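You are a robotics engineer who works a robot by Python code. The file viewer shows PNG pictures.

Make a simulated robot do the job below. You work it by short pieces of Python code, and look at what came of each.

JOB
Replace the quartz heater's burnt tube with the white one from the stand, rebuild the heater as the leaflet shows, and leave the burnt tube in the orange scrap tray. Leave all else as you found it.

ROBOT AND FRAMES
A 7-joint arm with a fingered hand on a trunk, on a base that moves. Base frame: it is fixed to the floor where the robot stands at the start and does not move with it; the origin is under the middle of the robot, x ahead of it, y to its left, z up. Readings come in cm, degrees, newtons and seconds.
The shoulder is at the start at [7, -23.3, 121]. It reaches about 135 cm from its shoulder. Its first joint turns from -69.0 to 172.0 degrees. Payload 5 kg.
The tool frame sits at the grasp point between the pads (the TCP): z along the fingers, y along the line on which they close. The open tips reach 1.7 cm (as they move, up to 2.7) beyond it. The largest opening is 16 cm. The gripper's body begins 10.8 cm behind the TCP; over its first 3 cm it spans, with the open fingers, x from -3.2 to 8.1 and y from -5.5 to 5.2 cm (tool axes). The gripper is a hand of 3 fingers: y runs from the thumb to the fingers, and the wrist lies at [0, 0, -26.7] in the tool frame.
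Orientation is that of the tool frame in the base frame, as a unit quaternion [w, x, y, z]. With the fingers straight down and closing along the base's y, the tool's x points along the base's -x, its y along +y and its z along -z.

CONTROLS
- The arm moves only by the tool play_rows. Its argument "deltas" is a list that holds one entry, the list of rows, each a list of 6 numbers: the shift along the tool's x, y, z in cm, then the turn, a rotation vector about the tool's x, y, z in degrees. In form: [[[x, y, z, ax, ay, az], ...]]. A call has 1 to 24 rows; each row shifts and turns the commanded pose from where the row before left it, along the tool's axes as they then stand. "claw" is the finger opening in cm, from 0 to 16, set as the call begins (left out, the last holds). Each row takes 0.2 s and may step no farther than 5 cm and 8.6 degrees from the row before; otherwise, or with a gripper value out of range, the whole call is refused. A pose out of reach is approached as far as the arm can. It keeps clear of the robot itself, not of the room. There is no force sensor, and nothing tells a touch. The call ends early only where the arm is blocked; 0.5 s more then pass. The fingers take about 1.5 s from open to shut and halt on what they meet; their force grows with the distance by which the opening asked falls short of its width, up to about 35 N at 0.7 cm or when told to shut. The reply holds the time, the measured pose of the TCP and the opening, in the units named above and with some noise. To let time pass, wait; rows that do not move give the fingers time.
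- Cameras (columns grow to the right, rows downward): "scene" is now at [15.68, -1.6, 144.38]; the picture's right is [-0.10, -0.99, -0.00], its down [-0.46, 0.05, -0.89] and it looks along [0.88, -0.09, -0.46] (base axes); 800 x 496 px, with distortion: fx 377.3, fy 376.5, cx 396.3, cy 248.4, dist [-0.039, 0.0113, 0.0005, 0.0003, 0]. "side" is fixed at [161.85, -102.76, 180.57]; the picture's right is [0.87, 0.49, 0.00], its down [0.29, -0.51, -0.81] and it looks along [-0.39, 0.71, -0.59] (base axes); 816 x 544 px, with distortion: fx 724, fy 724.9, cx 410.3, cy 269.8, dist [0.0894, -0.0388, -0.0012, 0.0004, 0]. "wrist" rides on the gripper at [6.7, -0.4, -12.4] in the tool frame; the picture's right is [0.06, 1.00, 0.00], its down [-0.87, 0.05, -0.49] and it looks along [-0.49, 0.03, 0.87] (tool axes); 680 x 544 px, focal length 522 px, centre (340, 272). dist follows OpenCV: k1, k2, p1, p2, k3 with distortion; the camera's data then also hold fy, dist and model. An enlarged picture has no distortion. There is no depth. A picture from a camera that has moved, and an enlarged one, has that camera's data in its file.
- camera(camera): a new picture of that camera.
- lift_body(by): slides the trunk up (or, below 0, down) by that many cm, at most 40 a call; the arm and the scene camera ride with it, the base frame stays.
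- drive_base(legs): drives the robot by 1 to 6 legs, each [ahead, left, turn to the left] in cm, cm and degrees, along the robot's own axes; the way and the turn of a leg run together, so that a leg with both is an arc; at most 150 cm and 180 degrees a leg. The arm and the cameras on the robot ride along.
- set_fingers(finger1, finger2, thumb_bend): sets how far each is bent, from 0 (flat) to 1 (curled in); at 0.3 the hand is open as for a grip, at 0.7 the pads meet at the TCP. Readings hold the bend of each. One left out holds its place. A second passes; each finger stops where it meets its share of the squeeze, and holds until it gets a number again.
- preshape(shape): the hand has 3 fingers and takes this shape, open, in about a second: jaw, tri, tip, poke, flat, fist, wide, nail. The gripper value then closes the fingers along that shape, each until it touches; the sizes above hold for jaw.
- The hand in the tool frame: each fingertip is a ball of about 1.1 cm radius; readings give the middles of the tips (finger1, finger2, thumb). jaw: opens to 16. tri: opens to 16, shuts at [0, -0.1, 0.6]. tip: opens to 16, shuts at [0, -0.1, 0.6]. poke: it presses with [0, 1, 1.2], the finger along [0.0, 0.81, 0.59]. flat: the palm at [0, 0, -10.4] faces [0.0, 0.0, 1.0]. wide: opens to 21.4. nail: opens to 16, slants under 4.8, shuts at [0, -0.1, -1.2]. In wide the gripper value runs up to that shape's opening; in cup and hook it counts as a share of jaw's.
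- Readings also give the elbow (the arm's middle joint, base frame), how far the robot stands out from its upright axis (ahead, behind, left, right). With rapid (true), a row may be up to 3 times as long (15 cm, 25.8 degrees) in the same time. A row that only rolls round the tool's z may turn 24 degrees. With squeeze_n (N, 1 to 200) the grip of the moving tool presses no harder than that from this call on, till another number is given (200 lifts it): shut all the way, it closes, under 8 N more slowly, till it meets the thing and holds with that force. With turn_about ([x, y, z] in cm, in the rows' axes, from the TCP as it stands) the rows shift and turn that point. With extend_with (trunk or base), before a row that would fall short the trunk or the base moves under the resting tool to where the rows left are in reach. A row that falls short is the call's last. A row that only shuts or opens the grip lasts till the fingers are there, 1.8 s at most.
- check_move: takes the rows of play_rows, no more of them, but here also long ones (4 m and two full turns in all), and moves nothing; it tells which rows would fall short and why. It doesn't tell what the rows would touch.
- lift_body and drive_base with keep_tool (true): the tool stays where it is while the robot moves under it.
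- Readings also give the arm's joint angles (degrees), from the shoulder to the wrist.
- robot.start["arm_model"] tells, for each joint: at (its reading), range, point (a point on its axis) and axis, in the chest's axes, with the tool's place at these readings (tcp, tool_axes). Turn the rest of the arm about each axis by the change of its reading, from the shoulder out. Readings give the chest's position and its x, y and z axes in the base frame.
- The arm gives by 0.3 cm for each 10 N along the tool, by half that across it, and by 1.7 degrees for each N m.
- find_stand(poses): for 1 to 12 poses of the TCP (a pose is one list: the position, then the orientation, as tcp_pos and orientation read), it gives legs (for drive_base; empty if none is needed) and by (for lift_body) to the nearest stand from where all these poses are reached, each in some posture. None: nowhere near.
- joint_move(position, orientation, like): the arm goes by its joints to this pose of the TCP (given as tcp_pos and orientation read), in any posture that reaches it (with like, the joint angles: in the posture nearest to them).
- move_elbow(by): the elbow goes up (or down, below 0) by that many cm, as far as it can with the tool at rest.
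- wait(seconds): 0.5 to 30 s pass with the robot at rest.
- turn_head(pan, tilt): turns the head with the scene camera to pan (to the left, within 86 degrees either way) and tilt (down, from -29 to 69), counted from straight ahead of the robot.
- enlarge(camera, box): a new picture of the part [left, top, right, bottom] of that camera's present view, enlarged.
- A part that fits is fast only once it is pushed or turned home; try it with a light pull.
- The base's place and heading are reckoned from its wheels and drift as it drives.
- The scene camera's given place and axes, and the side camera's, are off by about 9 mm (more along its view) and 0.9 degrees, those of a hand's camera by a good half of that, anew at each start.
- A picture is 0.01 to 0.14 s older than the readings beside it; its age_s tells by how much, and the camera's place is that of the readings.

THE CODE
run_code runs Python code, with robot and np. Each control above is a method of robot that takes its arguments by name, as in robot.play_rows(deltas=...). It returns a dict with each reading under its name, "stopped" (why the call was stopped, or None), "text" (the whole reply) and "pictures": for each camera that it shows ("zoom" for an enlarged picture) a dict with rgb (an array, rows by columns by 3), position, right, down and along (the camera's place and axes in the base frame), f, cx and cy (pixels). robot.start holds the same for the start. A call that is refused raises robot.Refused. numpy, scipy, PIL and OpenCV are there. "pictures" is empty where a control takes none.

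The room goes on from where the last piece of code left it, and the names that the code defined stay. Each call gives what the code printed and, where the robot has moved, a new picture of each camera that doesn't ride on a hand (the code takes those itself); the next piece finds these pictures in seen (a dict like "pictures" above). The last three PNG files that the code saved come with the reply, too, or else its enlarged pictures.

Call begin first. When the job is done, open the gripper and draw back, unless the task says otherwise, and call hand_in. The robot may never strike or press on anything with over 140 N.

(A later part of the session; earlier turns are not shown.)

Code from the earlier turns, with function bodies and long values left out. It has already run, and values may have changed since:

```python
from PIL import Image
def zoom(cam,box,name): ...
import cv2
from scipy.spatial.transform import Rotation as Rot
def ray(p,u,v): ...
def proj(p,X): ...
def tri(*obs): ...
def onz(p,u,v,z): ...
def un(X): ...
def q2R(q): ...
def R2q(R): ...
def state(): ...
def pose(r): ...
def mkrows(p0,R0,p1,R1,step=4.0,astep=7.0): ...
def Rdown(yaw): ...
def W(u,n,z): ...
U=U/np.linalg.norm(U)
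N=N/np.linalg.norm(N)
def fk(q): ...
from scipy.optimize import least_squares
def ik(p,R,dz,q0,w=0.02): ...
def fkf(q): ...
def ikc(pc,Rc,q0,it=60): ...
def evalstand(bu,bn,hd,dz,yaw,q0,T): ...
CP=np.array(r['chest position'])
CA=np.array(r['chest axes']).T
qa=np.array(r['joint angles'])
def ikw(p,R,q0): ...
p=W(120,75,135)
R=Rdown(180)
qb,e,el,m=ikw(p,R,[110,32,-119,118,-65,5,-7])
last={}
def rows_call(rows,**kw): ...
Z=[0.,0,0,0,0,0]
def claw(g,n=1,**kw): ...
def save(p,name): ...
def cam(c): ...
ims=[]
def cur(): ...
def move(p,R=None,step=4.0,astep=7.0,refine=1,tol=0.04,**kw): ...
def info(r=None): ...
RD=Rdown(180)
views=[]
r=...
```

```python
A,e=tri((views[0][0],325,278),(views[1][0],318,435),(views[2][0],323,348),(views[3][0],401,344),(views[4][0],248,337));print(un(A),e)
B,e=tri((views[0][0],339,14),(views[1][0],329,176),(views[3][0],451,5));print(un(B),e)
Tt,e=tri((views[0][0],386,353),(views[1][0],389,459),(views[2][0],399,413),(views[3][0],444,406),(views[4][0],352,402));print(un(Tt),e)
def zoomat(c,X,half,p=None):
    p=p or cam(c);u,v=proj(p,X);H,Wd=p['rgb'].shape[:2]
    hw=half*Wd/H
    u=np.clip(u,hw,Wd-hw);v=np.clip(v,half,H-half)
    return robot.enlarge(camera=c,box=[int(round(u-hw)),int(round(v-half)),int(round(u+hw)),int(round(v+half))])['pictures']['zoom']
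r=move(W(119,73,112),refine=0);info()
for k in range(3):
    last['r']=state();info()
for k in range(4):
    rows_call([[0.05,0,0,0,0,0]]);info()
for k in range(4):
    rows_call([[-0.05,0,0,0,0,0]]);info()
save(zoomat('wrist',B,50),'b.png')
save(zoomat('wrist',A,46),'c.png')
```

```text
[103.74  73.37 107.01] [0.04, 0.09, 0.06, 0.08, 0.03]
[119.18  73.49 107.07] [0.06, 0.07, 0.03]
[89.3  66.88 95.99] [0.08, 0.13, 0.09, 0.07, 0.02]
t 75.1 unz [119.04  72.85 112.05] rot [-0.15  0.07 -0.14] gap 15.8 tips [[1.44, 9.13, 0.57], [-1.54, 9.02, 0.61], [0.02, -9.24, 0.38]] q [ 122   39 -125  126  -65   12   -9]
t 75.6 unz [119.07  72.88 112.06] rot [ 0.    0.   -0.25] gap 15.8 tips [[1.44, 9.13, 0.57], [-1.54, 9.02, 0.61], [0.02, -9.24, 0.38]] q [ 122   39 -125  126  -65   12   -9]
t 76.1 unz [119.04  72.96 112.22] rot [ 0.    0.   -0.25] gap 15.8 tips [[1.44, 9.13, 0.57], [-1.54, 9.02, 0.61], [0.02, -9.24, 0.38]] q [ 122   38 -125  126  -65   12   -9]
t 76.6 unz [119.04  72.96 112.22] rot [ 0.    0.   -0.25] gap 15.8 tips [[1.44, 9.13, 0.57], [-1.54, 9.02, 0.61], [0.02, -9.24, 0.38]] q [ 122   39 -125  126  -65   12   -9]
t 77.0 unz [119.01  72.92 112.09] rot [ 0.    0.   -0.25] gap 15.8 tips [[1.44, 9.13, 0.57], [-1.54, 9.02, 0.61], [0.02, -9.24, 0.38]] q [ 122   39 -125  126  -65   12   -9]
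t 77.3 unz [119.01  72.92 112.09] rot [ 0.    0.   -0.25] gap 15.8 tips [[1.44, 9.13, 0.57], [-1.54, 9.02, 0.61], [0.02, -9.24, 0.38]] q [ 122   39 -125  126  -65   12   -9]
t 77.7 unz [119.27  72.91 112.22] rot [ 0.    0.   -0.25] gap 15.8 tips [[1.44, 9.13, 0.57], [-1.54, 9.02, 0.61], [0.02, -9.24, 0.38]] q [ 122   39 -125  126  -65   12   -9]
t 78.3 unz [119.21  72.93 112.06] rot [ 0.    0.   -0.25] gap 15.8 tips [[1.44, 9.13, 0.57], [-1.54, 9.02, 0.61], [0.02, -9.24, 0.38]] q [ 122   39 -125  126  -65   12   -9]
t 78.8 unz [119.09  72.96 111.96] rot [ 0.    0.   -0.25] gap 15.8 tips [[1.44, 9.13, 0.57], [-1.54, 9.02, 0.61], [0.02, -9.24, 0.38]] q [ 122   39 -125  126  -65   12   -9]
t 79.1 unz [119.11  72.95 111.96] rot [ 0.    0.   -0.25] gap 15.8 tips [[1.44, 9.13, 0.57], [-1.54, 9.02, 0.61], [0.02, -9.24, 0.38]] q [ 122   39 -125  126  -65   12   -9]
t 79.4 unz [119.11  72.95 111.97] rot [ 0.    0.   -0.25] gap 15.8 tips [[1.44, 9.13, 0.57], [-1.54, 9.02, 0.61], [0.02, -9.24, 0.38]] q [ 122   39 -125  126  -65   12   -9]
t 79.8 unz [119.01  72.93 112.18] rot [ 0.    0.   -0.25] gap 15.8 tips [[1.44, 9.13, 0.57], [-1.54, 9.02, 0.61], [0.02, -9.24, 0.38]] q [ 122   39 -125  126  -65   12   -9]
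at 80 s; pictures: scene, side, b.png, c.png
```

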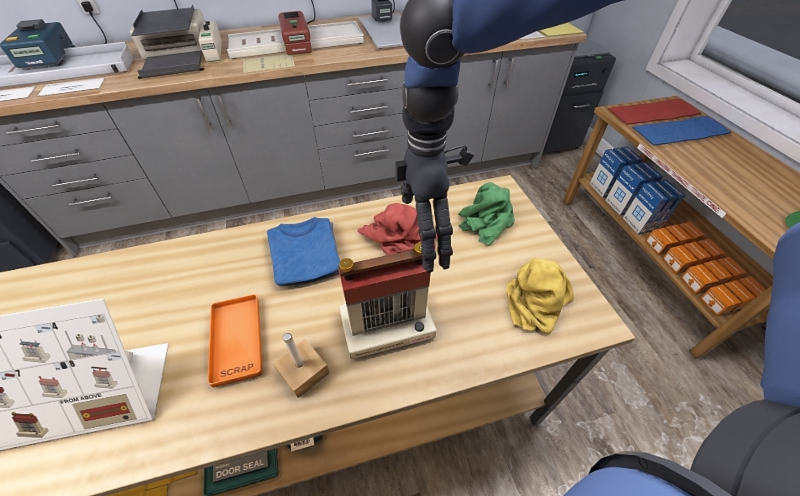

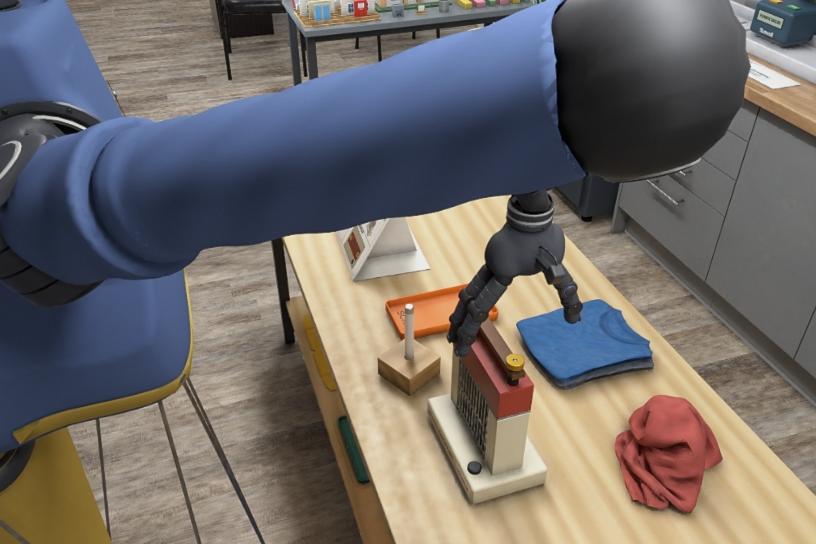

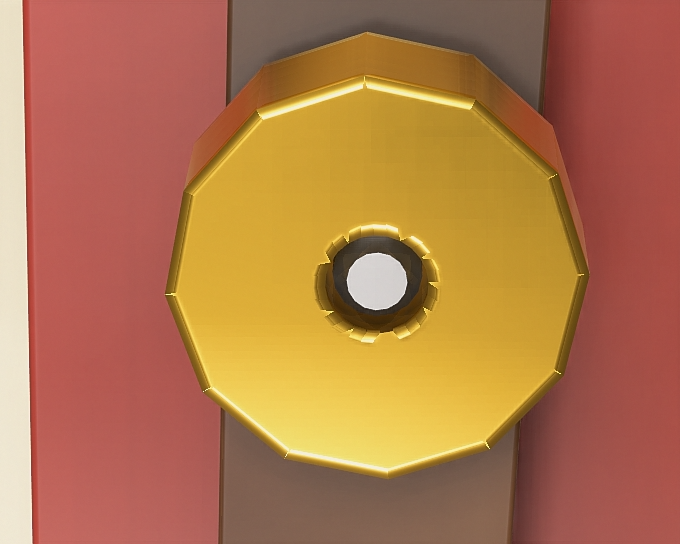

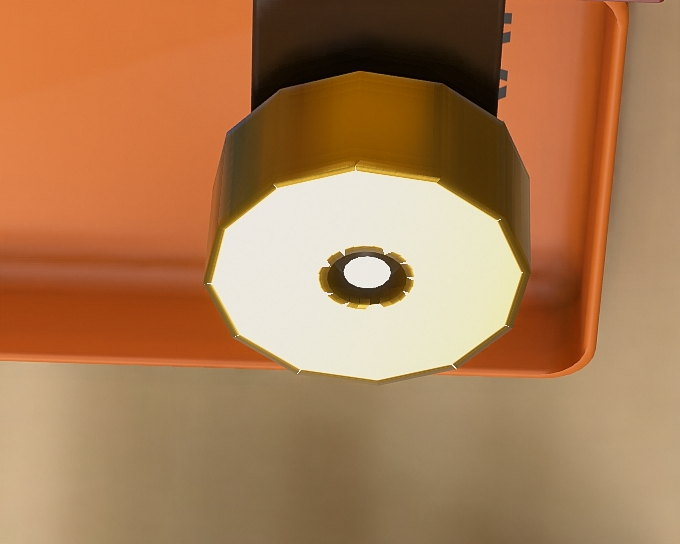

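```python
def zsq(c,X,half,p=None):
    p=p or cam(c);u,v=proj(p,X);H,Wd=p['rgb'].shape[:2]
    if not(10<u<Wd-10 and 10<v<H-10): return None
    return zoomat(c,X,half,p)
def Rw(yaw=0,tu=0,tn=0):
    # turns about the table axes, applied to the standard down pose
    return Rot.from_rotvec(np.radians(tu*U+tn*N)).as_matrix()@Rot.from_euler('z',yaw,degrees=True).as_matrix()@RD
cal=[]
plan=[((119,73,112),(0,0,0)),((115,73,114),(0,0,0)),((112,74,118),(45,0,0)),((111,73,116),(90,0,0)),((112,72,118),(-45,0,0)),((111,73,116),(-90,0,0)),
      ((114,73,116),(0,0,15)),((116,73,116),(0,0,-12)),((116,73,116),(0,12,0)),((116,73,116),(0,-15,0)),((104,73,112),(0,0,0)),((118,73,126),(0,0,0))]
for t,a in plan:
    r=move(W(*t),Rw(*a),refine=0);last['r']=state()
    w=cam('wrist');ob={}
    for nm,X in (('A',A),('B',B),('T',Tt)):
        z=zsq('wrist',X,46,w)
        if z is not None: ob[nm]=z
    cal.append((w,pose(last['r']),ob));print(t,a,list(ob),r['stopped'],np.round(r['joint angles']))
tiles=[]
for w,ps,ob in cal:
    row=[]
    for nm,X in (('A',A),('B',B),('T',Tt)):
        if nm in ob:
            u,v=proj(ob[nm],X);row.append(cv2.getRectSubPix(ob[nm]['rgb'],(160,160),(float(u),float(v))))
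        else: row.append(np.zeros((160,160,3),np.uint8))
    tiles.append(np.vstack(row))
Image.fromarray(np.hstack(tiles)).save('a.png')
```

```text
(119, 73, 112) (0, 0, 0) ['A', 'B', 'T'] None [ 122.   39. -125.  125.  -65.   12.   -9.]
(115, 73, 114) (0, 0, 0) ['A', 'B', 'T'] None [ 122.   35. -123.  125.  -65.   14.   -6.]
(112, 74, 118) (45, 0, 0) ['A', 'B', 'T'] None [ 126.   31. -123.  123.  -63.   19.  -49.]
(111, 73, 116) (90, 0, 0) ['A', 'B'] None [ 126.   29. -126.  125.  -60.   17.  -91.]
(112, 72, 118) (-45, 0, 0) ['A', 'B', 'T'] None [ 123.   33. -117.  126.  -68.   17.   43.]
(111, 73, 116) (-90, 0, 0) ['A', 'B'] None [ 120.   33. -116.  124.  -69.   15.   88.]
(114, 73, 116) (0, 0, 15) ['A', 'T'] None [ 121.   45. -120.  126.  -57.   16.  -10.]
(116, 73, 116) (0, 0, -12) ['A', 'B', 'T'] None [ 125.   27. -124.  124.  -72.   16.   -2.]
(116, 73, 116) (0, 12, 0) ['A', 'B', 'T'] None [ 125.   38. -122.  133.  -65.    2.   -0.]
(116, 73, 116) (0, -15, 0) ['A', 'B', 'T'] None [ 122.   33. -124.  116.  -69.   31.  -14.]
(104, 73, 112) (0, 0, 0) ['A', 'T'] None [ 118.   24. -118.  122.  -64.   13.    4.]
(118, 73, 126) (0, 0, 0) ['A', 'B', 'T'] None [ 132.   39. -119.  124.  -72.   25.  -10.]
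at 107 s; pictures: scene, side, a.png
```

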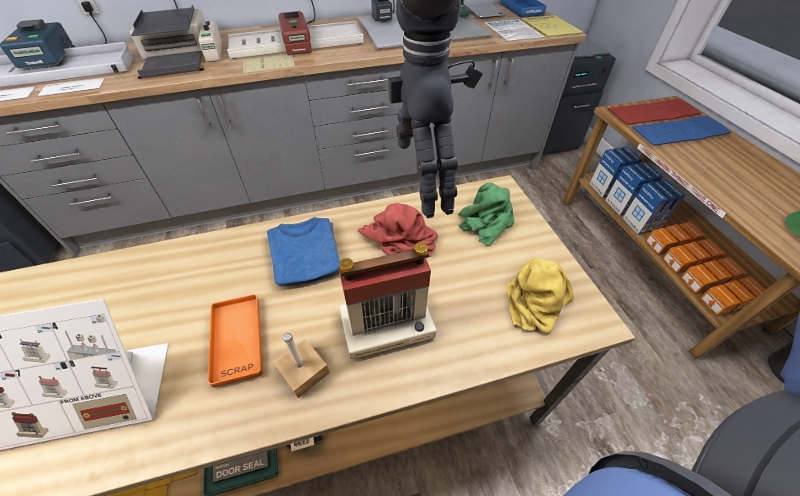

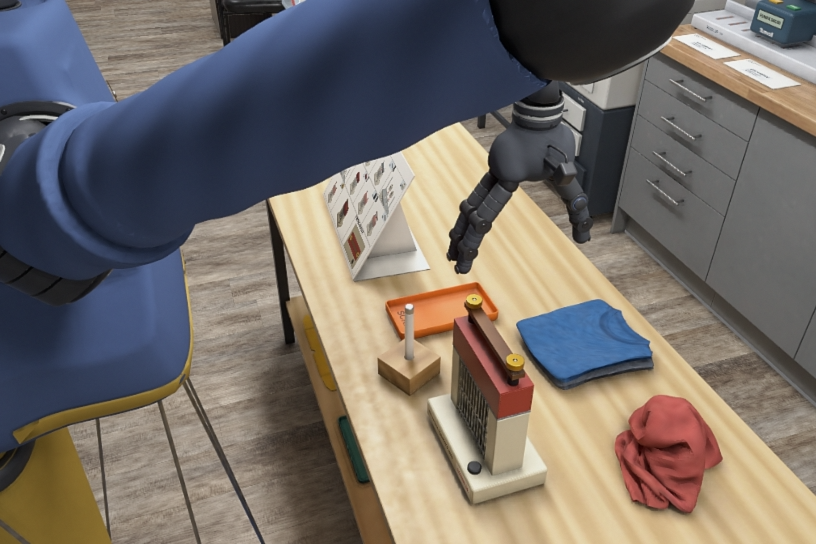

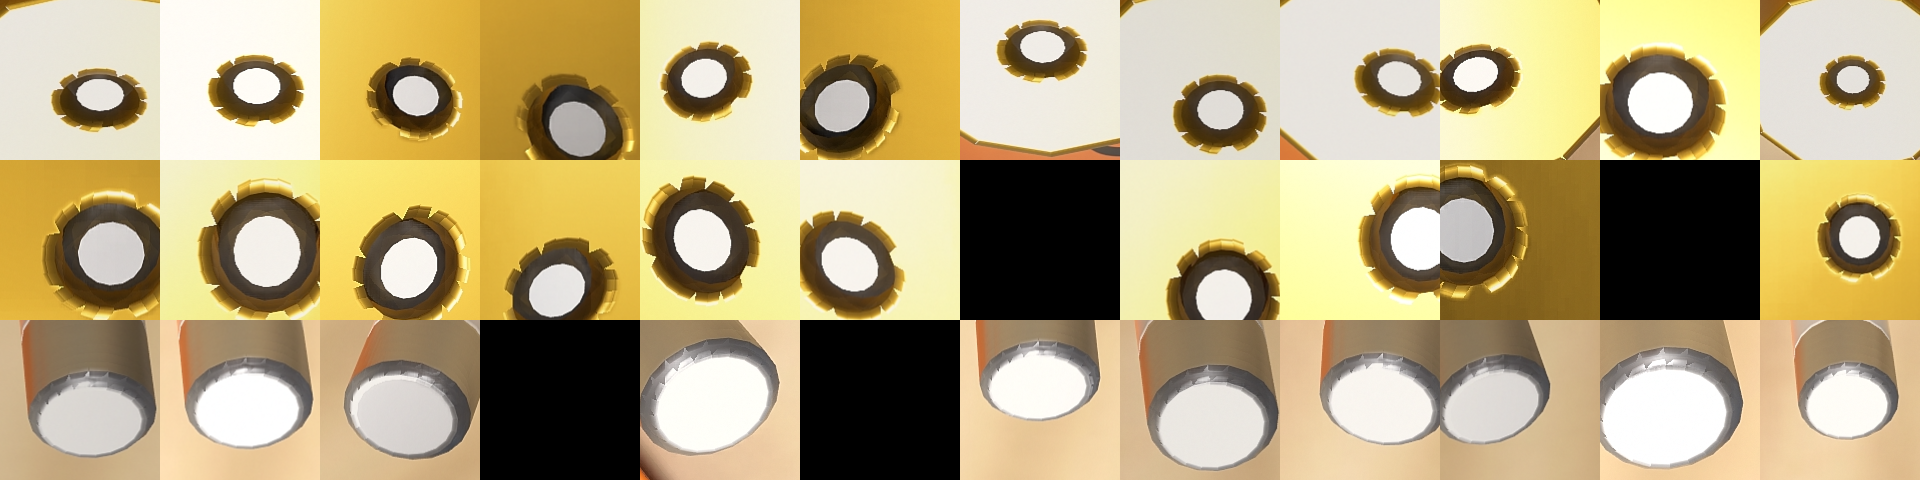

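```python
seeds={'A':[(100,95),(257,86),(415,96),(577,128),(704,78),(842,104),(1042,46),(1220,109),(1399,78),(1476,74),(1660,103),(1853,79)],
'B':[(111,253),(267,251),(409,268),(557,290),(702,240),(849,264),None,(1224,296),(1422,238),(1463,230),None,(1859,237)],
'T':[(90,420),(248,412),(406,420),None,(714,408),None,(1037,390),(1212,425),(1381,408),(1488,407),(1665,412),(1847,405)]}
def blob(img,u,v,tol=14):
    m=np.zeros((img.shape[0]+2,img.shape[1]+2),np.uint8)
    im=cv2.GaussianBlur(img,(3,3),0)
    cv2.floodFill(im,m,(int(u),int(v)),0,(tol,)*3,(tol,)*3,cv2.FLOODFILL_MASK_ONLY|cv2.FLOODFILL_FIXED_RANGE|4)
    ys,xs=np.nonzero(m[1:-1,1:-1]);return xs.mean(),ys.mean(),len(xs)
obs=[]
for i,(w,ps,ob) in enumerate(cal):
    for j,(nm,X) in enumerate((('A',A),('B',B),('T',Tt))):
        if nm in ob:
            u,v=proj(ob[nm],X);s=seeds[nm][i]
            cu,cv_,n=blob(ob[nm]['rgb'],u+s[0]-160*i-79.5,v+s[1]-160*j-79.5)
            obs.append((i,j,ob[nm],cu,cv_))
def camR(p): return np.stack([p['right'],p['down'],p['along']],1)
def corr(p,x):
    q=dict(p);Rc=camR(p)
    q['position']=np.array(p['position'])+Rc@x[:3];R2=Rc@Rot.from_rotvec(x[3:6]).as_matrix()
    q['right'],q['down'],q['along']=R2.T
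    return q
def resf(x):
    o=[]
    for i,j,p,u,v in obs:
        q=corr(p,x[:6]);X=x[6+3*j:9+3*j]
        o+=list((proj(q,X)-[u,v])/p['f']*np.linalg.norm(X-q['position']))
    return np.r_[o,x[:3]*0.02,x[3:6]*1.0]
s=least_squares(resf,np.r_[np.zeros(6),A,B,Tt],x_scale=np.r_[[1]*3,[.02]*3,[1]*9])
XC=s.x[:6];print('mount',XC[:3],np.degrees(XC[3:]));print([un(s.x[6+3*j:9+3*j]) for j in range(3)])
e=s.fun[:-6].reshape(-1,2);print('rms',e.std())
for o,ee in zip(obs,e): print(o[0],o[1],ee,end=' | ')
cov=np.linalg.inv(s.jac.T@s.jac)*e.var();print(np.sqrt(np.diag(cov)).round(3))
for w,(p,R),ob in cal[:4]: print(R.T@(w['position']-p),(R.T@camR(w)).round(3).tolist())
```

```text
mount [ 0.17 -1.17  1.34] [-0.32 -0.37  0.85]
[array([103.92,  73.39, 105.32]), array([119.39,  73.24, 105.26]), array([89.46, 67.17, 94.65])]
rms 0.059545823413560545
0 0 [-0.02 -0.13] | 0 1 [-0.02 -0.05] | 0 2 [-0.03 -0.15] | 1 0 [-0.06 -0.02] | 1 1 [-0.07 -0.01] | 1 2 [-0.06  0.  ] | 2 0 [0.   0.02] | 2 1 [ 0.05 -0.02] | 2 2 [ 0.01 -0.01] | 3 0 [0.01 0.02] | 3 1 [ 0.03 -0.03] | 4 0 [0.01 0.04] | 4 1 [ 0.02 -0.  ] | 4 2 [0.02 0.06] | 5 0 [-0.03 -0.05] | 5 1 [-0.04 -0.08] | 6 0 [0.01 0.02] | 6 2 [0.01 0.03] | 7 0 [-0.06  0.01] | 7 1 [-0.04 -0.01] | 7 2 [-0.06 -0.  ] | 8 0 [0.09 0.04] | 8 1 [0.09 0.04] | 8 2 [ 0.07 -0.  ] | 9 0 [0.06 0.14] | 9 1 [0.02 0.13] | 9 2 [0.13 0.18] | 10 0 [ 0.01 -0.06] | 10 2 [ 0.07 -0.06] | 11 0 [-0.06 -0.01] | 11 1 [-0.07  0.01] | 11 2 [-0.06 -0.04] | [0.06 0.08 0.08 0.   0.   0.   0.04 0.04 0.1  0.03 0.03 0.11 0.11 0.08
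 0.15]
[  6.75  -0.35 -12.57] [[0.064, -0.868, -0.493], [0.998, 0.055, 0.032], [-0.0, -0.494, 0.87]]
[  6.67  -0.45 -12.53] [[0.061, -0.87, -0.49], [0.998, 0.054, 0.029], [0.002, -0.49, 0.871]]
[  6.9   -0.49 -12.29] [[0.062, -0.869, -0.49], [0.998, 0.055, 0.028], [0.003, -0.491, 0.871]]
[  6.87  -0.38 -12.41] [[0.06, -0.869, -0.492], [0.998, 0.053, 0.029], [0.001, -0.493, 0.87]]
at 107 s; pictures: none, as the robot has not moved
```

```python
r=robot.camera(camera='wrist');print(r.keys(),r['text'])
def drawball(img,p,X,rad,col):
    d=X-p['position'];L=np.linalg.norm(d);d/=L
    a=np.cross(d,[0.3,0.5,0.8]);a/=np.linalg.norm(a);b=np.cross(d,a)
    t=np.linspace(0,2*np.pi,60)[:,None]
    P=X-d*rad**2/L+rad*np.sqrt(1-rad**2/L**2)*(np.cos(t)*a+np.sin(t)*b)
    cv2.polylines(img,[(proj(p,P)*16).astype(np.int32)],True,col,1,cv2.LINE_AA,4)
ims=[];fing=[]
for g in (2.0,8.0):
    r=claw(g,3);r=state();last['r']=r
    p,R=pose(r);w=cam('wrist');print(R.T@(w['position']-p),r['fingertips'])
    z=robot.enlarge(camera='wrist',box=[190,150,490,390] if g<4 else [90,100,590,500])['pictures']['zoom']
    im=z['rgb'].copy()
    for t in r['fingertips']:
        X=p+R@np.array(t)
        drawball(im,z,X,1.1,(255,0,0));drawball(im,corr(z,XC),X,1.1,(0,255,0))
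    ims.append(im);fing.append((z,r))
Image.fromarray(np.hstack(ims)).save('a.png')
```

```text
dict_keys(['stopped', 'text', 'taken', 'pictures']) taken
[  6.68  -0.48 -12.33] [[1.42, 1.91, 0.62], [-1.47, 2.01, 0.59], [0.03, -2.19, 0.46]]
[  6.68  -0.48 -12.33] [[1.48, 5.09, 0.68], [-1.46, 4.99, 0.7], [0.02, -5.2, 0.52]]
at 112 s; pictures: scene, side, a.png
```

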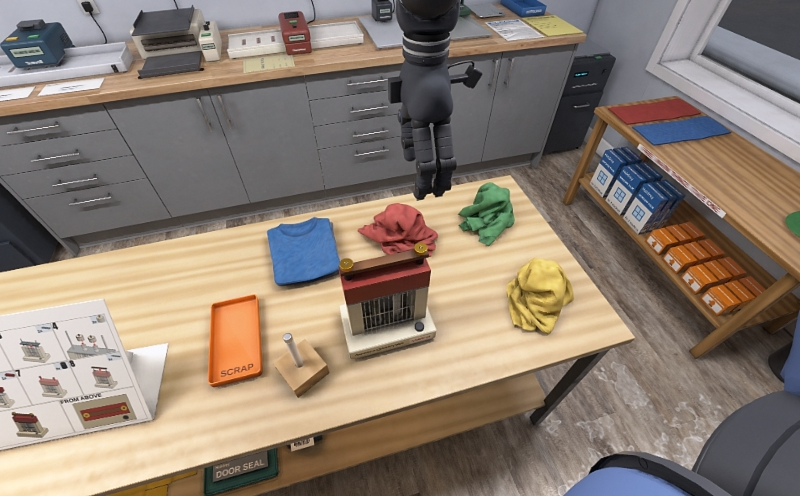

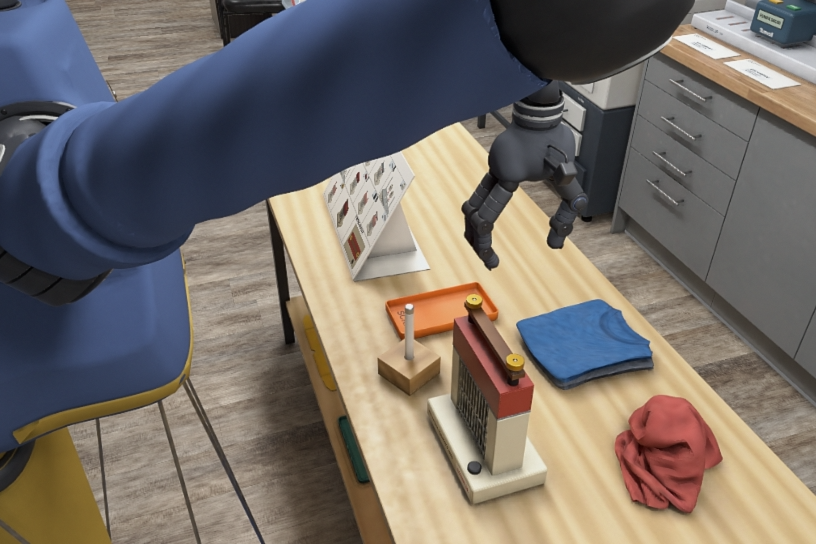

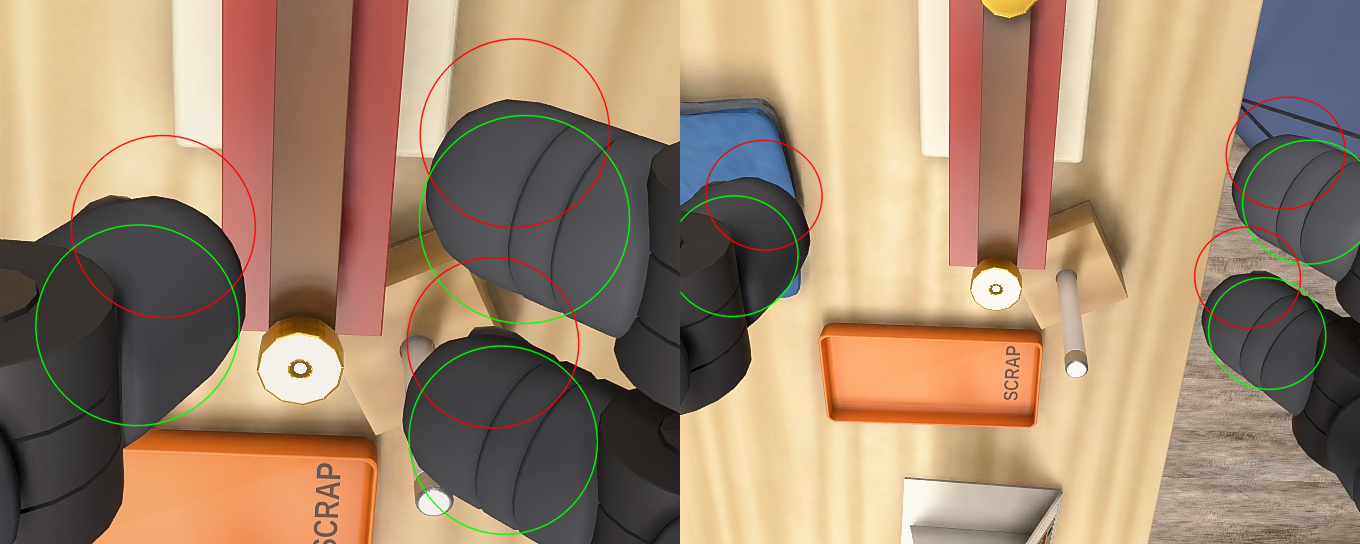

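```python
A,B,Tt=[s.x[6+3*j:9+3*j] for j in range(3)]
r=move(W(119.4,73.2,111),refine=0);last['r']=state()
def findtip(X):
    w=corr(cam('wrist'),XC)
    z=corr(zoomat('wrist',X,46,w),XC);u,v=proj(z,X)
    cu,cv_,n=blob(z['rgb'],u,v)
    return z,cu,cv_,n
log=[]
for d in [(0,0,0)]*2+[(0.05,0,0)]*5+[(-0.05,0,0)]*5+[(0,0.05,0)]*4+[(0,-0.05,0)]*4+[(0,0,0)]:
    r=rows_call([list(d)+[0,0,0]])
    z,cu,cv_,n=findtip(B)
    o,dd=ray(z,cu,cv_);hit=o+dd*(B[2]-o[2])/dd[2]
    print(d,un(np.array(r['tcp_pos'])),'cam',un(z['position']),'ray offset',un(hit-o)[:2].round(3),'hit',un(hit)[:2],n)
```

```text
(0, 0, 0) [119.38  73.42 110.87] cam [126.43  73.73 121.73] ray offset [-6.94 -0.44] hit [119.49  73.28] 3250
(0, 0, 0) [119.38  73.42 110.87] cam [126.43  73.73 121.74] ray offset [-6.95 -0.44] hit [119.49  73.28] 3252
(0.05, 0, 0) [119.47  73.51 111.07] cam [126.49  73.8  121.55] ray offset [-6.92 -0.49] hit [119.57  73.31] 3189
(0.05, 0, 0) [119.47  73.39 111.05] cam [126.58  73.67 121.71] ray offset [-7.18 -0.43] hit [119.4   73.24] 1
(0.05, 0, 0) [119.48  73.4  111.04] cam [126.58  73.68 121.7 ] ray offset [-7.03 -0.42] hit [119.55  73.26] 3157
(0.05, 0, 0) [119.68  73.45 111.18] cam [126.52  73.68 121.69] ray offset [-7.12 -0.4 ] hit [119.4   73.28] 3111
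(0.05, 0, 0) [119.68  73.45 111.18] cam [126.5   73.68 121.69] ray offset [-7.1  -0.38] hit [119.4   73.29] 3120
(-0.05, 0, 0) [119.68  73.45 111.18] cam [126.52  73.68 121.69] ray offset [-7.11 -0.38] hit [119.41  73.29] 3121
(-0.05, 0, 0) [119.68  73.45 111.18] cam [126.52  73.68 121.69] ray offset [-7.11 -0.39] hit [119.41  73.29] 3126
(-0.05, 0, 0) [119.47  73.27 111.13] cam [126.44  73.74 121.78] ray offset [-7.07 -0.39] hit [119.37  73.35] 3177
(-0.05, 0, 0) [119.43  73.28 111.16] cam [126.4   73.75 121.81] ray offset [-7.   -0.41] hit [119.4   73.33] 3187
(-0.05, 0, 0) [119.44  73.27 111.16] cam [126.4   73.75 121.81] ray offset [-7.  -0.4] hit [119.4   73.35] 3193
(0, 0.05, 0) [119.44  73.32 111.13] cam [126.57  73.63 121.79] ray offset [-6.87 -0.51] hit [119.7   73.13] 1226
(0, 0.05, 0) [119.41  73.28 111.09] cam [126.55  73.58 121.75] ray offset [-6.91 -0.33] hit [119.64  73.25] 2035
(0, 0.05, 0) [119.38  73.33 111.16] cam [126.44  73.63 121.93] ray offset [-6.97 -0.3 ] hit [119.47  73.33] 3200
(0, 0.05, 0) [119.31  73.24 111.23] cam [126.25  73.59 121.92] ray offset [-6.93 -0.26] hit [119.32  73.33] 3197
(0, -0.05, 0) [119.31  73.24 111.22] cam [126.25  73.59 121.92] ray offset [-6.91 -0.24] hit [119.35  73.35] 3186
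(0, -0.05, 0) [119.31  73.29 111.18] cam [126.26  73.65 121.87] ray offset [-6.91 -0.28] hit [119.36  73.37] 3199
(0, -0.05, 0) [119.35  73.24 111.23] cam [126.25  73.64 121.87] ray offset [-6.92 -0.31] hit [119.34  73.34] 3207
(0, -0.05, 0) [119.36  73.29 111.2 ] cam [126.41  73.82 121.83] ray offset [-7.05 -0.36] hit [119.36  73.46] 2468
(0, 0, 0) [119.35  73.29 111.19] cam [126.41  73.81 121.83] ray offset [-6.88 -0.38] hit [119.54  73.43] 2110
at 123 s; pictures: scene, side, 249_zoom.png, 252_zoom.png, 255_zoom.png
```

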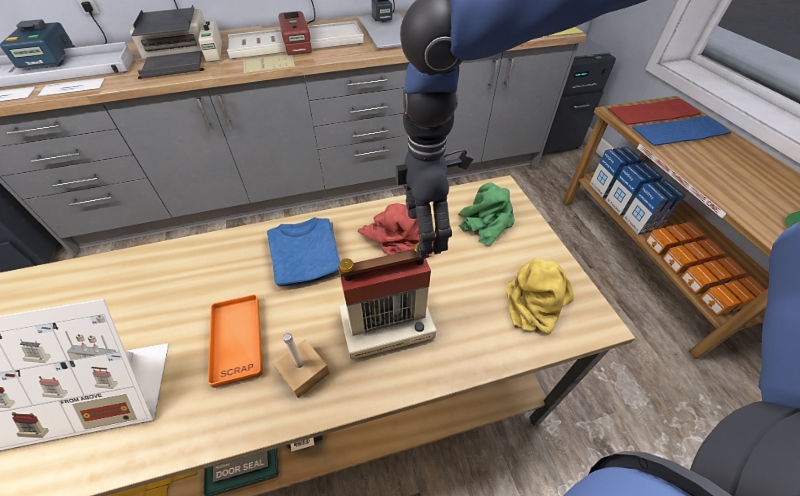

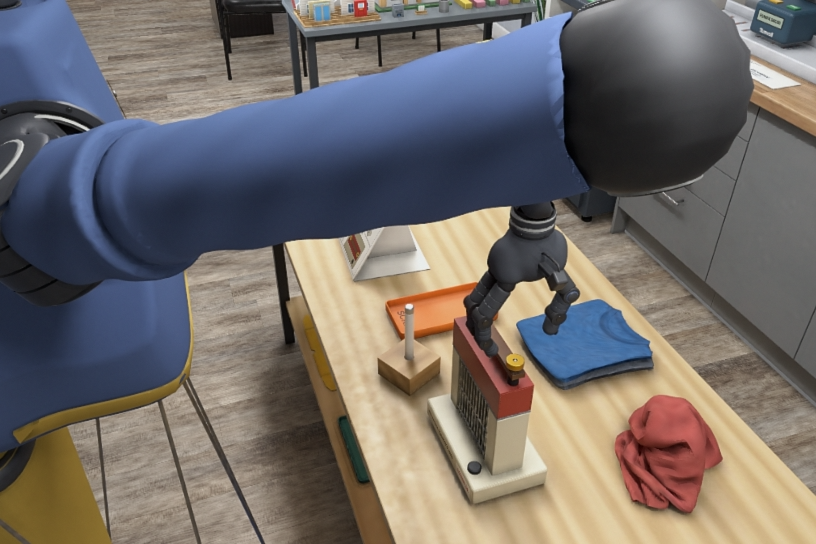

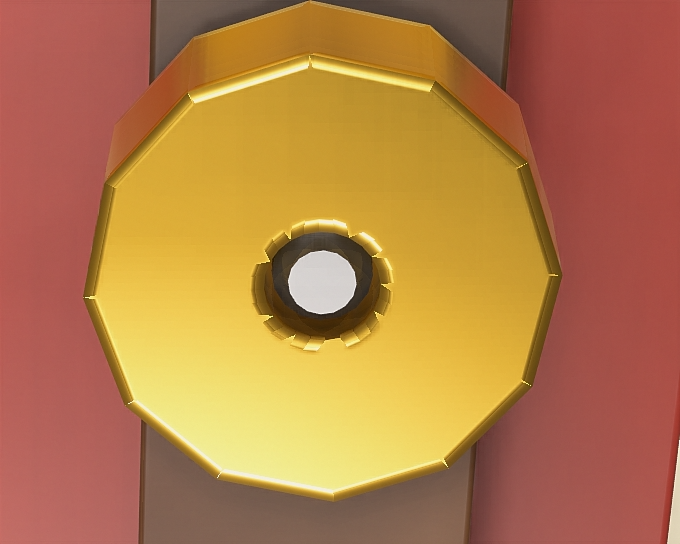

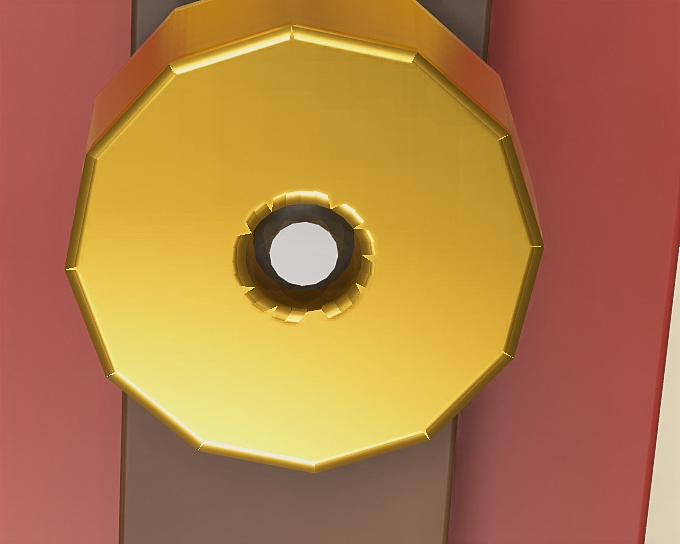

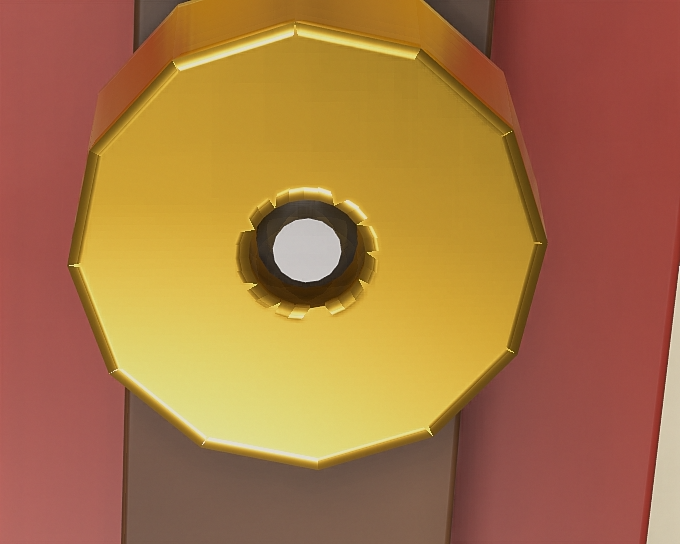

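```python
import time
p_,R_=pose(state());CMD={'p':p_,'R':R_};LOG=[]
def rows_call(rows,**kw):
    r=robot.play_rows(deltas=[[[float(x) for x in w] for w in rows]],**kw)
    last['r']=r
    for w in rows:
        CMD['p']=CMD['p']+CMD['R']@np.array(w[:3]);CMD['R']=CMD['R']@Rot.from_rotvec(np.radians(w[3:6])).as_matrix()
    p,R=pose(r)
    LOG.append(np.r_[p-CMD['p'],np.degrees(Rot.from_matrix(R@CMD['R'].T).as_rotvec())])
    if r['stopped']:
        print('STOPPED:',r['stopped']);raise RuntimeError('stopped '+r['text'])
    return r
def move(p,R=None,step=4.0,astep=7.0,settle=0,**kw):
    if R is None: R=CMD['R']
    rows=mkrows(CMD['p'],CMD['R'],np.array(p,float),R,step,astep)+[Z]*settle
    for i in range(0,len(rows),24): r=rows_call(rows[i:i+24],**kw)
    return r
def rel(du=0,dn=0,dz=0,step=1.0,**kw): return move(CMD['p']+W(du,dn,dz),step=step,**kw)
def info():
    r=last['r'];e=LOG[-1]
    print('t',r['time'],'cmd',un(CMD['p']),'err',un(e[:3]),un(e[3:]),'gap',r['finger_gap'],'tips',r['fingertips'])
for d in [(1,0,0),(0,1,0),(0,0,1),(-1,0,0),(0,-1,0),(0,0,-1)]*4: rel(*d,settle=1)
m=np.mean(LOG,0);print(m,np.std(LOG,0))
CMD['p']=CMD['p']+m[:3];CMD['R']=Rot.from_rotvec(np.radians(m[3:])).as_matrix()@CMD['R'];LOG.clear()
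def findtip(X,tol=25):
    w=corr(cam('wrist'),XC)
    u,v=proj(w,X)
    if not(15<u<665 and 15<v<529): return None
    z=zoomat('wrist',X,46,w);u,v=proj(corr(z,XC),X)
    img=z['rgb'];best=None
    # whitish disc nearest to the prediction
    g=((img.min(2)>125)&(np.ptp(img.astype(int),axis=2)<22)).astype(np.uint8)
    g=cv2.morphologyEx(g,cv2.MORPH_OPEN,np.ones((5,5),np.uint8))
    n,lab,st,ce=cv2.connectedComponentsWithStats(g)
    c=[(np.hypot(ce[i][0]-u,ce[i][1]-v),i) for i in range(1,n) if 400<st[i,4]<12000]
    if not c or min(c)[0]>70: return None
    i=min(c)[1];return z,ce[i][0],ce[i][1],st[i,4]
obs2=[]
plan=[((119,73,110),(0,0,0)),((115,73,110),(0,0,0)),((112,74,112),(45,0,0)),((111,73,114),(90,0,0)),((112,72,114),(-45,0,0)),((111,73,114),(-90,0,0)),
      ((120,73,112),(0,0,15)),((114,73,112),(0,0,-15)),((116,73,112),(0,12,0)),((116,73,112),(0,-15,0)),((104,73,110),(0,0,0)),((118,73,122),(0,0,0)),((119,76,110),(0,0,0)),((119,70,110),(0,0,0))]
for i,(t,a) in enumerate(plan):
    move(W(*t),Rw(*a),settle=2);print(i,un(LOG[-1][:3]),un(LOG[-1][3:]),end=' ')
    for j,X in enumerate((A,B)):
        f=findtip(X)
        if f: obs2.append((i,j,f[0],f[1],f[2],CMD['p'].copy(),CMD['R'].copy()));print(j,f[3],end=' ')
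    print()
print(np.mean(LOG,0),np.std(LOG,0))
Image.fromarray(np.zeros((8,8,3),np.uint8)).save('a.png')
```

```text
[ 0.06  0.   -0.03 -0.04  0.29  0.39] [0.07 0.11 0.07 0.04 0.05 0.04]
0 [-0.04  0.08  0.02] [ 0.23 -0.28 -0.36] 0 1302 1 3874 
1 [-0.05  0.12 -0.07] [ 0.19 -0.17 -0.36] 0 1634 1 5478 
2 [-0.07 -0.03 -0.05] [ 0.24 -0.09 -0.05] 0 2020 1 4472 
3 [0.01 0.03 0.06] [ 0.21 -0.09 -0.15] 0 2757 1 2639 
4 [0.13 0.07 0.  ] [ 0.11 -0.    0.12] 0 1703 1 3828 
5 [-0.01  0.06 -0.06] [0.26 0.01 0.  ] 0 2530 1 2752 
6 [-0.02 -0.1   0.06] [0.26 0.   0.07] 0 772 1 3038 
7 [-0.15  0.02  0.15] [ 0.38 -0.   -0.06] 0 2127 1 3789 
8 [ 0.15 -0.05 -0.04] [-0.01  0.22 -0.22] 0 1397 1 4125 
9 [ 0.01 -0.06  0.14] [ 0.22  0.31 -0.15] 0 1401 1 4212 
10 [0.02 0.06 0.04] [-0.08  0.21 -0.1 ] 0 3656 
11 [-0.16 -0.02 -0.  ] [-0.08  0.21 -0.1 ] 0 823 1 1732 
12 [-0.07 -0.02  0.06] [ 0.32  0.12 -0.1 ] 0 1271 1 3769 
13 [-0.07 -0.01  0.13] [ 0.32  0.12 -0.1 ] 0 1305 1 3937 
[-0.01  0.02  0.03  0.16 -0.09 -0.11] [0.08 0.07 0.07 0.12 0.18 0.13]
at 167 s; pictures: scene, side, a.png
```

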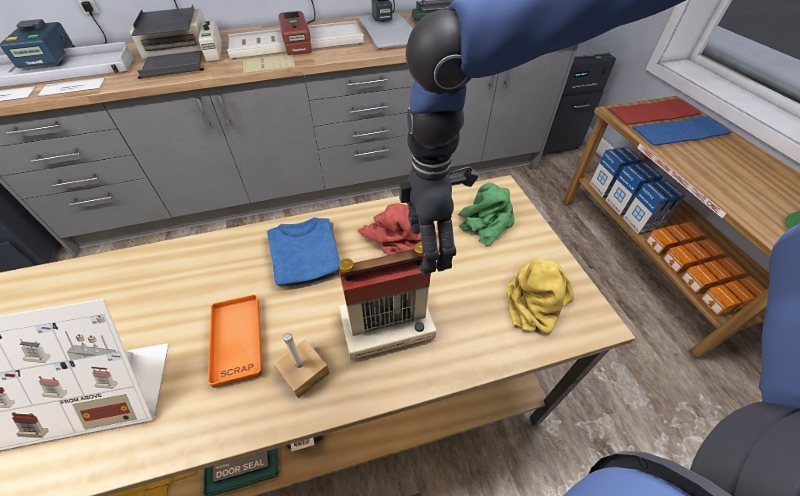

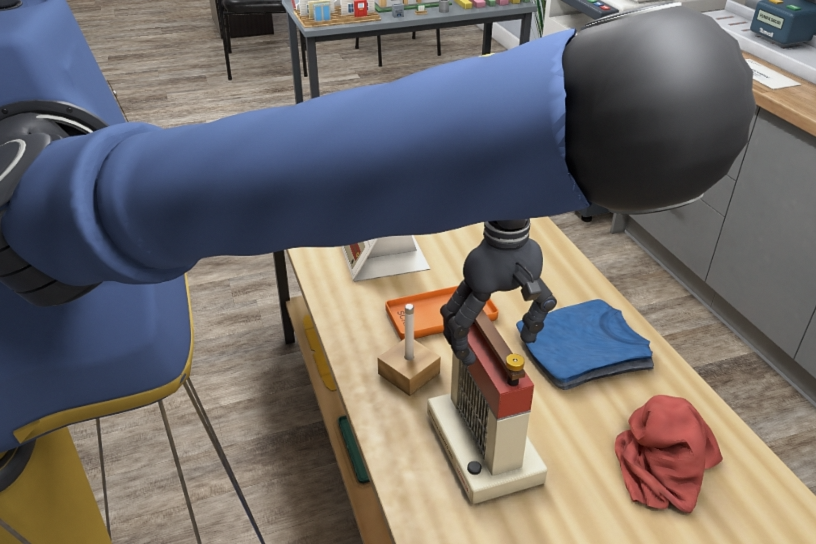

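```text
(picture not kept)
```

```python
m=np.mean(LOG,0);dRm=Rot.from_rotvec(np.radians(m[3:])).as_matrix();c0=W(116,73,112)
fixp=lambda p: c0+m[:3]+dRm@(p-c0)
obs3=[(i,j,z,u,v,fixp(p),dRm@R) for i,j,z,u,v,p,R in obs2]
CMD['p']=fixp(CMD['p']);CMD['R']=dRm@CMD['R'];LOG.clear()
M0=Rot.from_matrix(np.array([[0.0618,-0.869,-0.491],[0.998,0.054,0.0304],[0,-0.492,0.8706]])).as_matrix()
def wcam(z,p,R,x):
    q=dict(z);q['position']=p+R@x[:3];R2=R@M0@Rot.from_rotvec(x[3:6]).as_matrix()
    q['right'],q['down'],q['along']=R2.T;q['tp']=p.copy();q['tR']=R.copy();return q
def resf(x):
    o=[]
    for i,j,z,u,v,p,R in obs3:
        q=wcam(z,p,R,x);X=x[6+3*j:9+3*j]
        o+=list((proj(q,X)-[u,v])/z['f']*np.linalg.norm(X-q['position']))
    return np.array(o)
s2=least_squares(resf,np.r_[7,-0.3,-11,0,0,0,A,B],x_scale=np.r_[[1]*3,[.02]*3,[1]*6])
XM=s2.x[:6];A,B=s2.x[6:9],s2.x[9:12]
print(XM[:3],np.degrees(XM[3:]),un(A),un(B),np.linalg.norm(A-B),'rms',s2.fun.std())
for o,ee in zip(obs3,s2.fun.reshape(-1,2)): print(o[0],o[1],ee,end=' | ')
print(np.sqrt(np.diag(np.linalg.inv(s2.jac.T@s2.jac)*s2.fun.var())).round(3))
ims=[]
for z,r in fing:
    q=wcam(z,np.zeros(3),np.eye(3),XM);im=z['rgb'].copy()
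    for t in r['fingertips']: drawball(im,q,np.array(t),1.1,(0,255,0))
    ims.append(im)
Image.fromarray(np.hstack(ims)).save('a.png')
```

```text
[  7.3   -0.22 -10.89] [-1.03 -0.42  0.5 ] [103.95  73.24 105.72] [119.41  73.19 105.38] 15.466818009947778 rms 0.0646482864893248
0 0 [-0.06 -0.21] | 0 1 [-0.   -0.05] | 1 0 [-0.06 -0.1 ] | 1 1 [ 0.   -0.13] | 2 0 [-0.01  0.02] | 2 1 [-0.03 -0.05] | 3 0 [0.05 0.08] | 3 1 [ 0.06 -0.01] | 4 0 [ 0.06 -0.02] | 4 1 [-0.01 -0.09] | 5 0 [0.03 0.05] | 5 1 [-0.   -0.06] | 6 0 [ 0.12 -0.03] | 6 1 [ 0.05 -0.05] | 7 0 [0.04 0.05] | 7 1 [0.01 0.01] | 8 0 [-0.05  0.05] | 8 1 [0.04 0.04] | 9 0 [0.11 0.11] | 9 1 [0.01 0.08] | 10 0 [-0.06 -0.03] | 11 0 [-0.07  0.02] | 11 1 [-0.06  0.07] | 12 0 [-0.02  0.01] | 12 1 [-0.04  0.07] | 13 0 [-0.04  0.06] | 13 1 [-0.04  0.12] | [0.07 0.08 0.12 0.   0.   0.   0.04 0.04 0.11 0.03 0.03 0.1 ]
at 167 s; pictures: a.png
```

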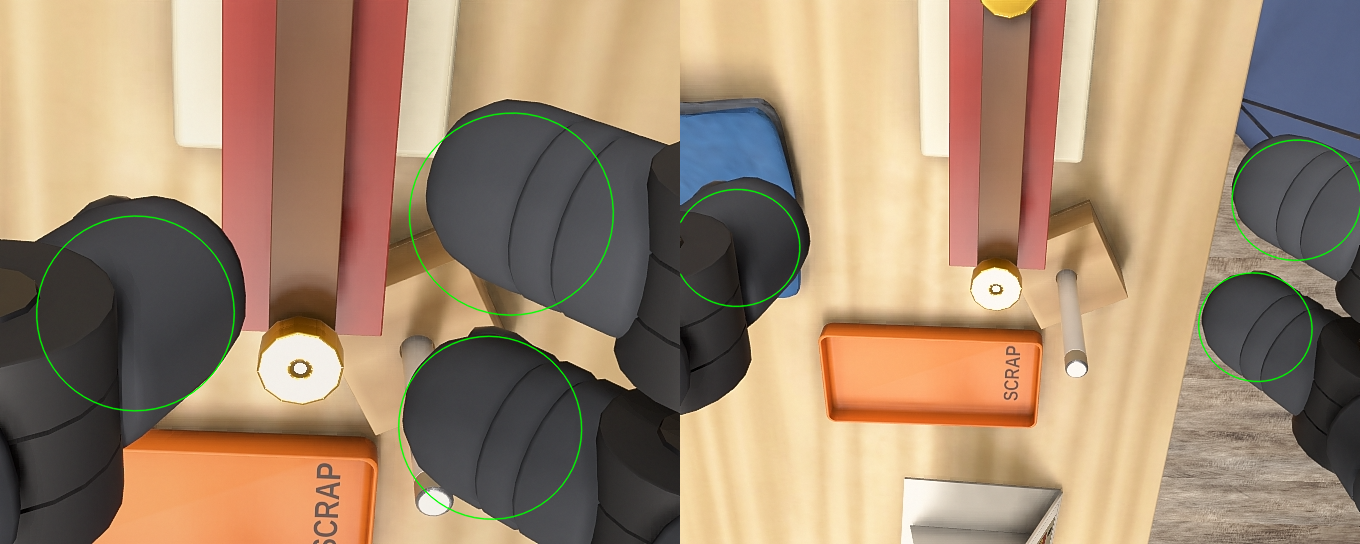

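```python
allobs=[(i,j,z,u,v,p,R) for i,j,z,u,v,p,R in obs3]
for i,j,z,u,v in obs:
    Rt=camR(z)@M0.T;pt=z['position']-Rt@np.array([6.72,-0.42,-12.4])
    allobs.append((14+i,j,z,u,v,pt,Rt))
npose=26
def unpack(x): return [np.r_[x[6:8],x[10]],np.r_[x[8:10],x[10]],x[11:14]]
def resf(x):
    o=[];P=unpack(x);nu=x[14:].reshape(-1,6)
    for i,j,z,u,v,p,R in allobs:
        q=wcam(z,p+nu[i,:3],Rot.from_rotvec(nu[i,3:]).as_matrix()@R,x);X=P[j]
        c=(X-q['position'])@camR(q);uv=c[:2]/c[2]*z['f']+[z['cx'],z['cy']]
        o+=list((uv-[u,v])/z['f']*c[2]/0.01)
    sg=np.array([[0.05]*3+[np.radians(0.15)]*3]*14+[[0.08]*3+[np.radians(0.15)]*3]*12)
    return np.r_[o,(nu/sg).ravel()]
s3=least_squares(resf,np.r_[XM,A[:2],B[:2],105.5,Tt,np.zeros(6*npose)],x_scale='jac')
XM=s3.x[:6];A,B,Tt=unpack(s3.x)
print(XM[:3],np.degrees(XM[3:]),un(A),un(B),un(Tt),np.linalg.norm(A-B),s3.cost,len(allobs)*2)
print(np.sqrt(np.diag(np.linalg.inv(s3.jac.T@s3.jac)))[:14].round(3))
print(np.degrees(s3.x[14:].reshape(-1,6)[:14,3:]).std(0),s3.x[14:].reshape(-1,6)[:14,:3].std(0))
def wpic(): return wcam(cam('wrist'),CMD['p'],CMD['R'],XM)
def wbox(box): return wcam(robot.enlarge(camera='wrist',box=[int(round(b)) for b in box])['pictures']['zoom'],CMD['p'],CMD['R'],XM)
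def wzoom(X,half=60):
    q=wcam({'f':522.,'cx':340.,'cy':272.},CMD['p'],CMD['R'],XM);u,v=proj(q,X)
    hw=half*1.25;u=np.clip(u,hw,680-hw);v=np.clip(v,half,544-half)
    return wbox([u-hw,v-half,u+hw,v+half])
# oblique look from the front and from the end
move(W(119.4,73.2,114),RD)
move(W(112,66,110),Rw(90,25,0),settle=2);v1=wpic()
move(W(112,68,116),Rw(90,0,0))
move(W(124,73.2,109),Rw(0,0,25),settle=2);v2=wpic()
Image.fromarray(np.hstack([v1['rgb'],v2['rgb']])).save('a.png')
```

```text
[  7.06  -0.31 -11.08] [-0.02 -0.18  0.6 ] [103.82  73.28 105.38] [119.46  73.22 105.38] [89.07 66.86 94.33] 15.642562363823803 43.581677199675866 118
[0.04 0.05 0.1  0.   0.   0.   0.03 0.03 0.03 0.03 0.09 0.11 0.09 0.15]
[0.11 0.09 0.12] [0.05 0.05 0.04]
at 177 s; pictures: scene, side, a.png
```

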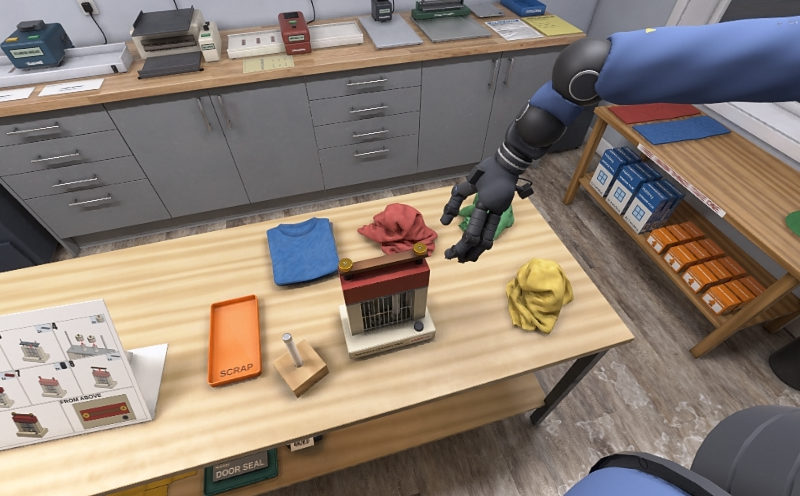

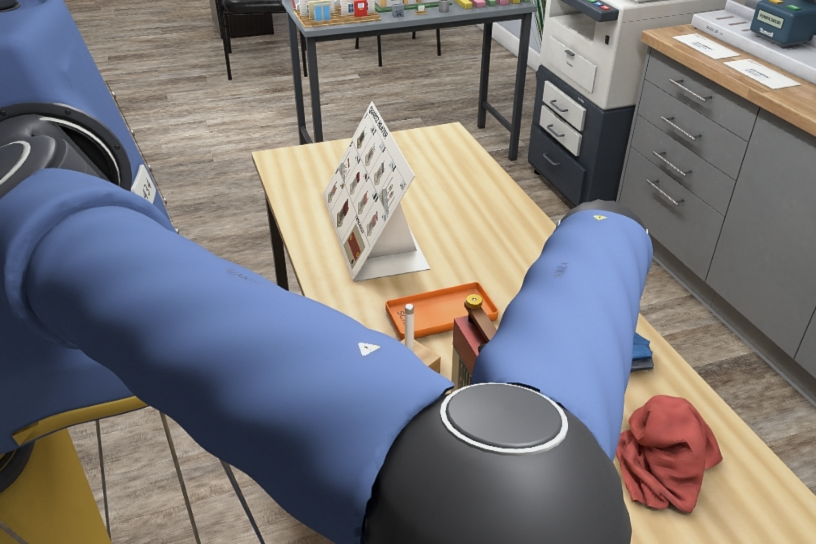

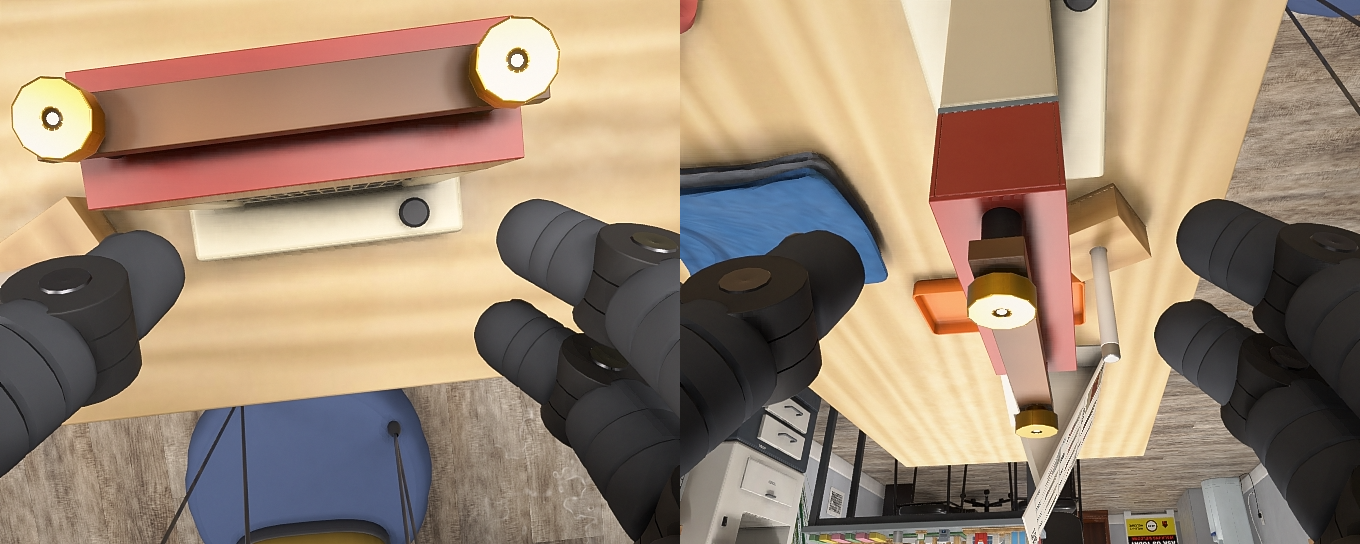

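```python
ze=wbox([200,80,500,340]);
move(W(121,73.2,112),RD,settle=2);zt=wzoom(B-[0,0,1],90)
Image.fromarray(np.hstack([ze['rgb'],zt['rgb']])).save('a.png')
def onu(p,u,v,U0):
    o,d=ray(p,u,v);return un(o+d*(U0-o@U)/(d@U))
def onn(p,u,v,N0):
    o,d=ray(p,u,v);return un(o+d*(N0-o@N)/(d@N))
print(ze['rgb'].shape,zt['rgb'].shape)
```

```text
(544, 680, 3) (544, 680, 3)
at 179 s; pictures: scene, side, a.png
```

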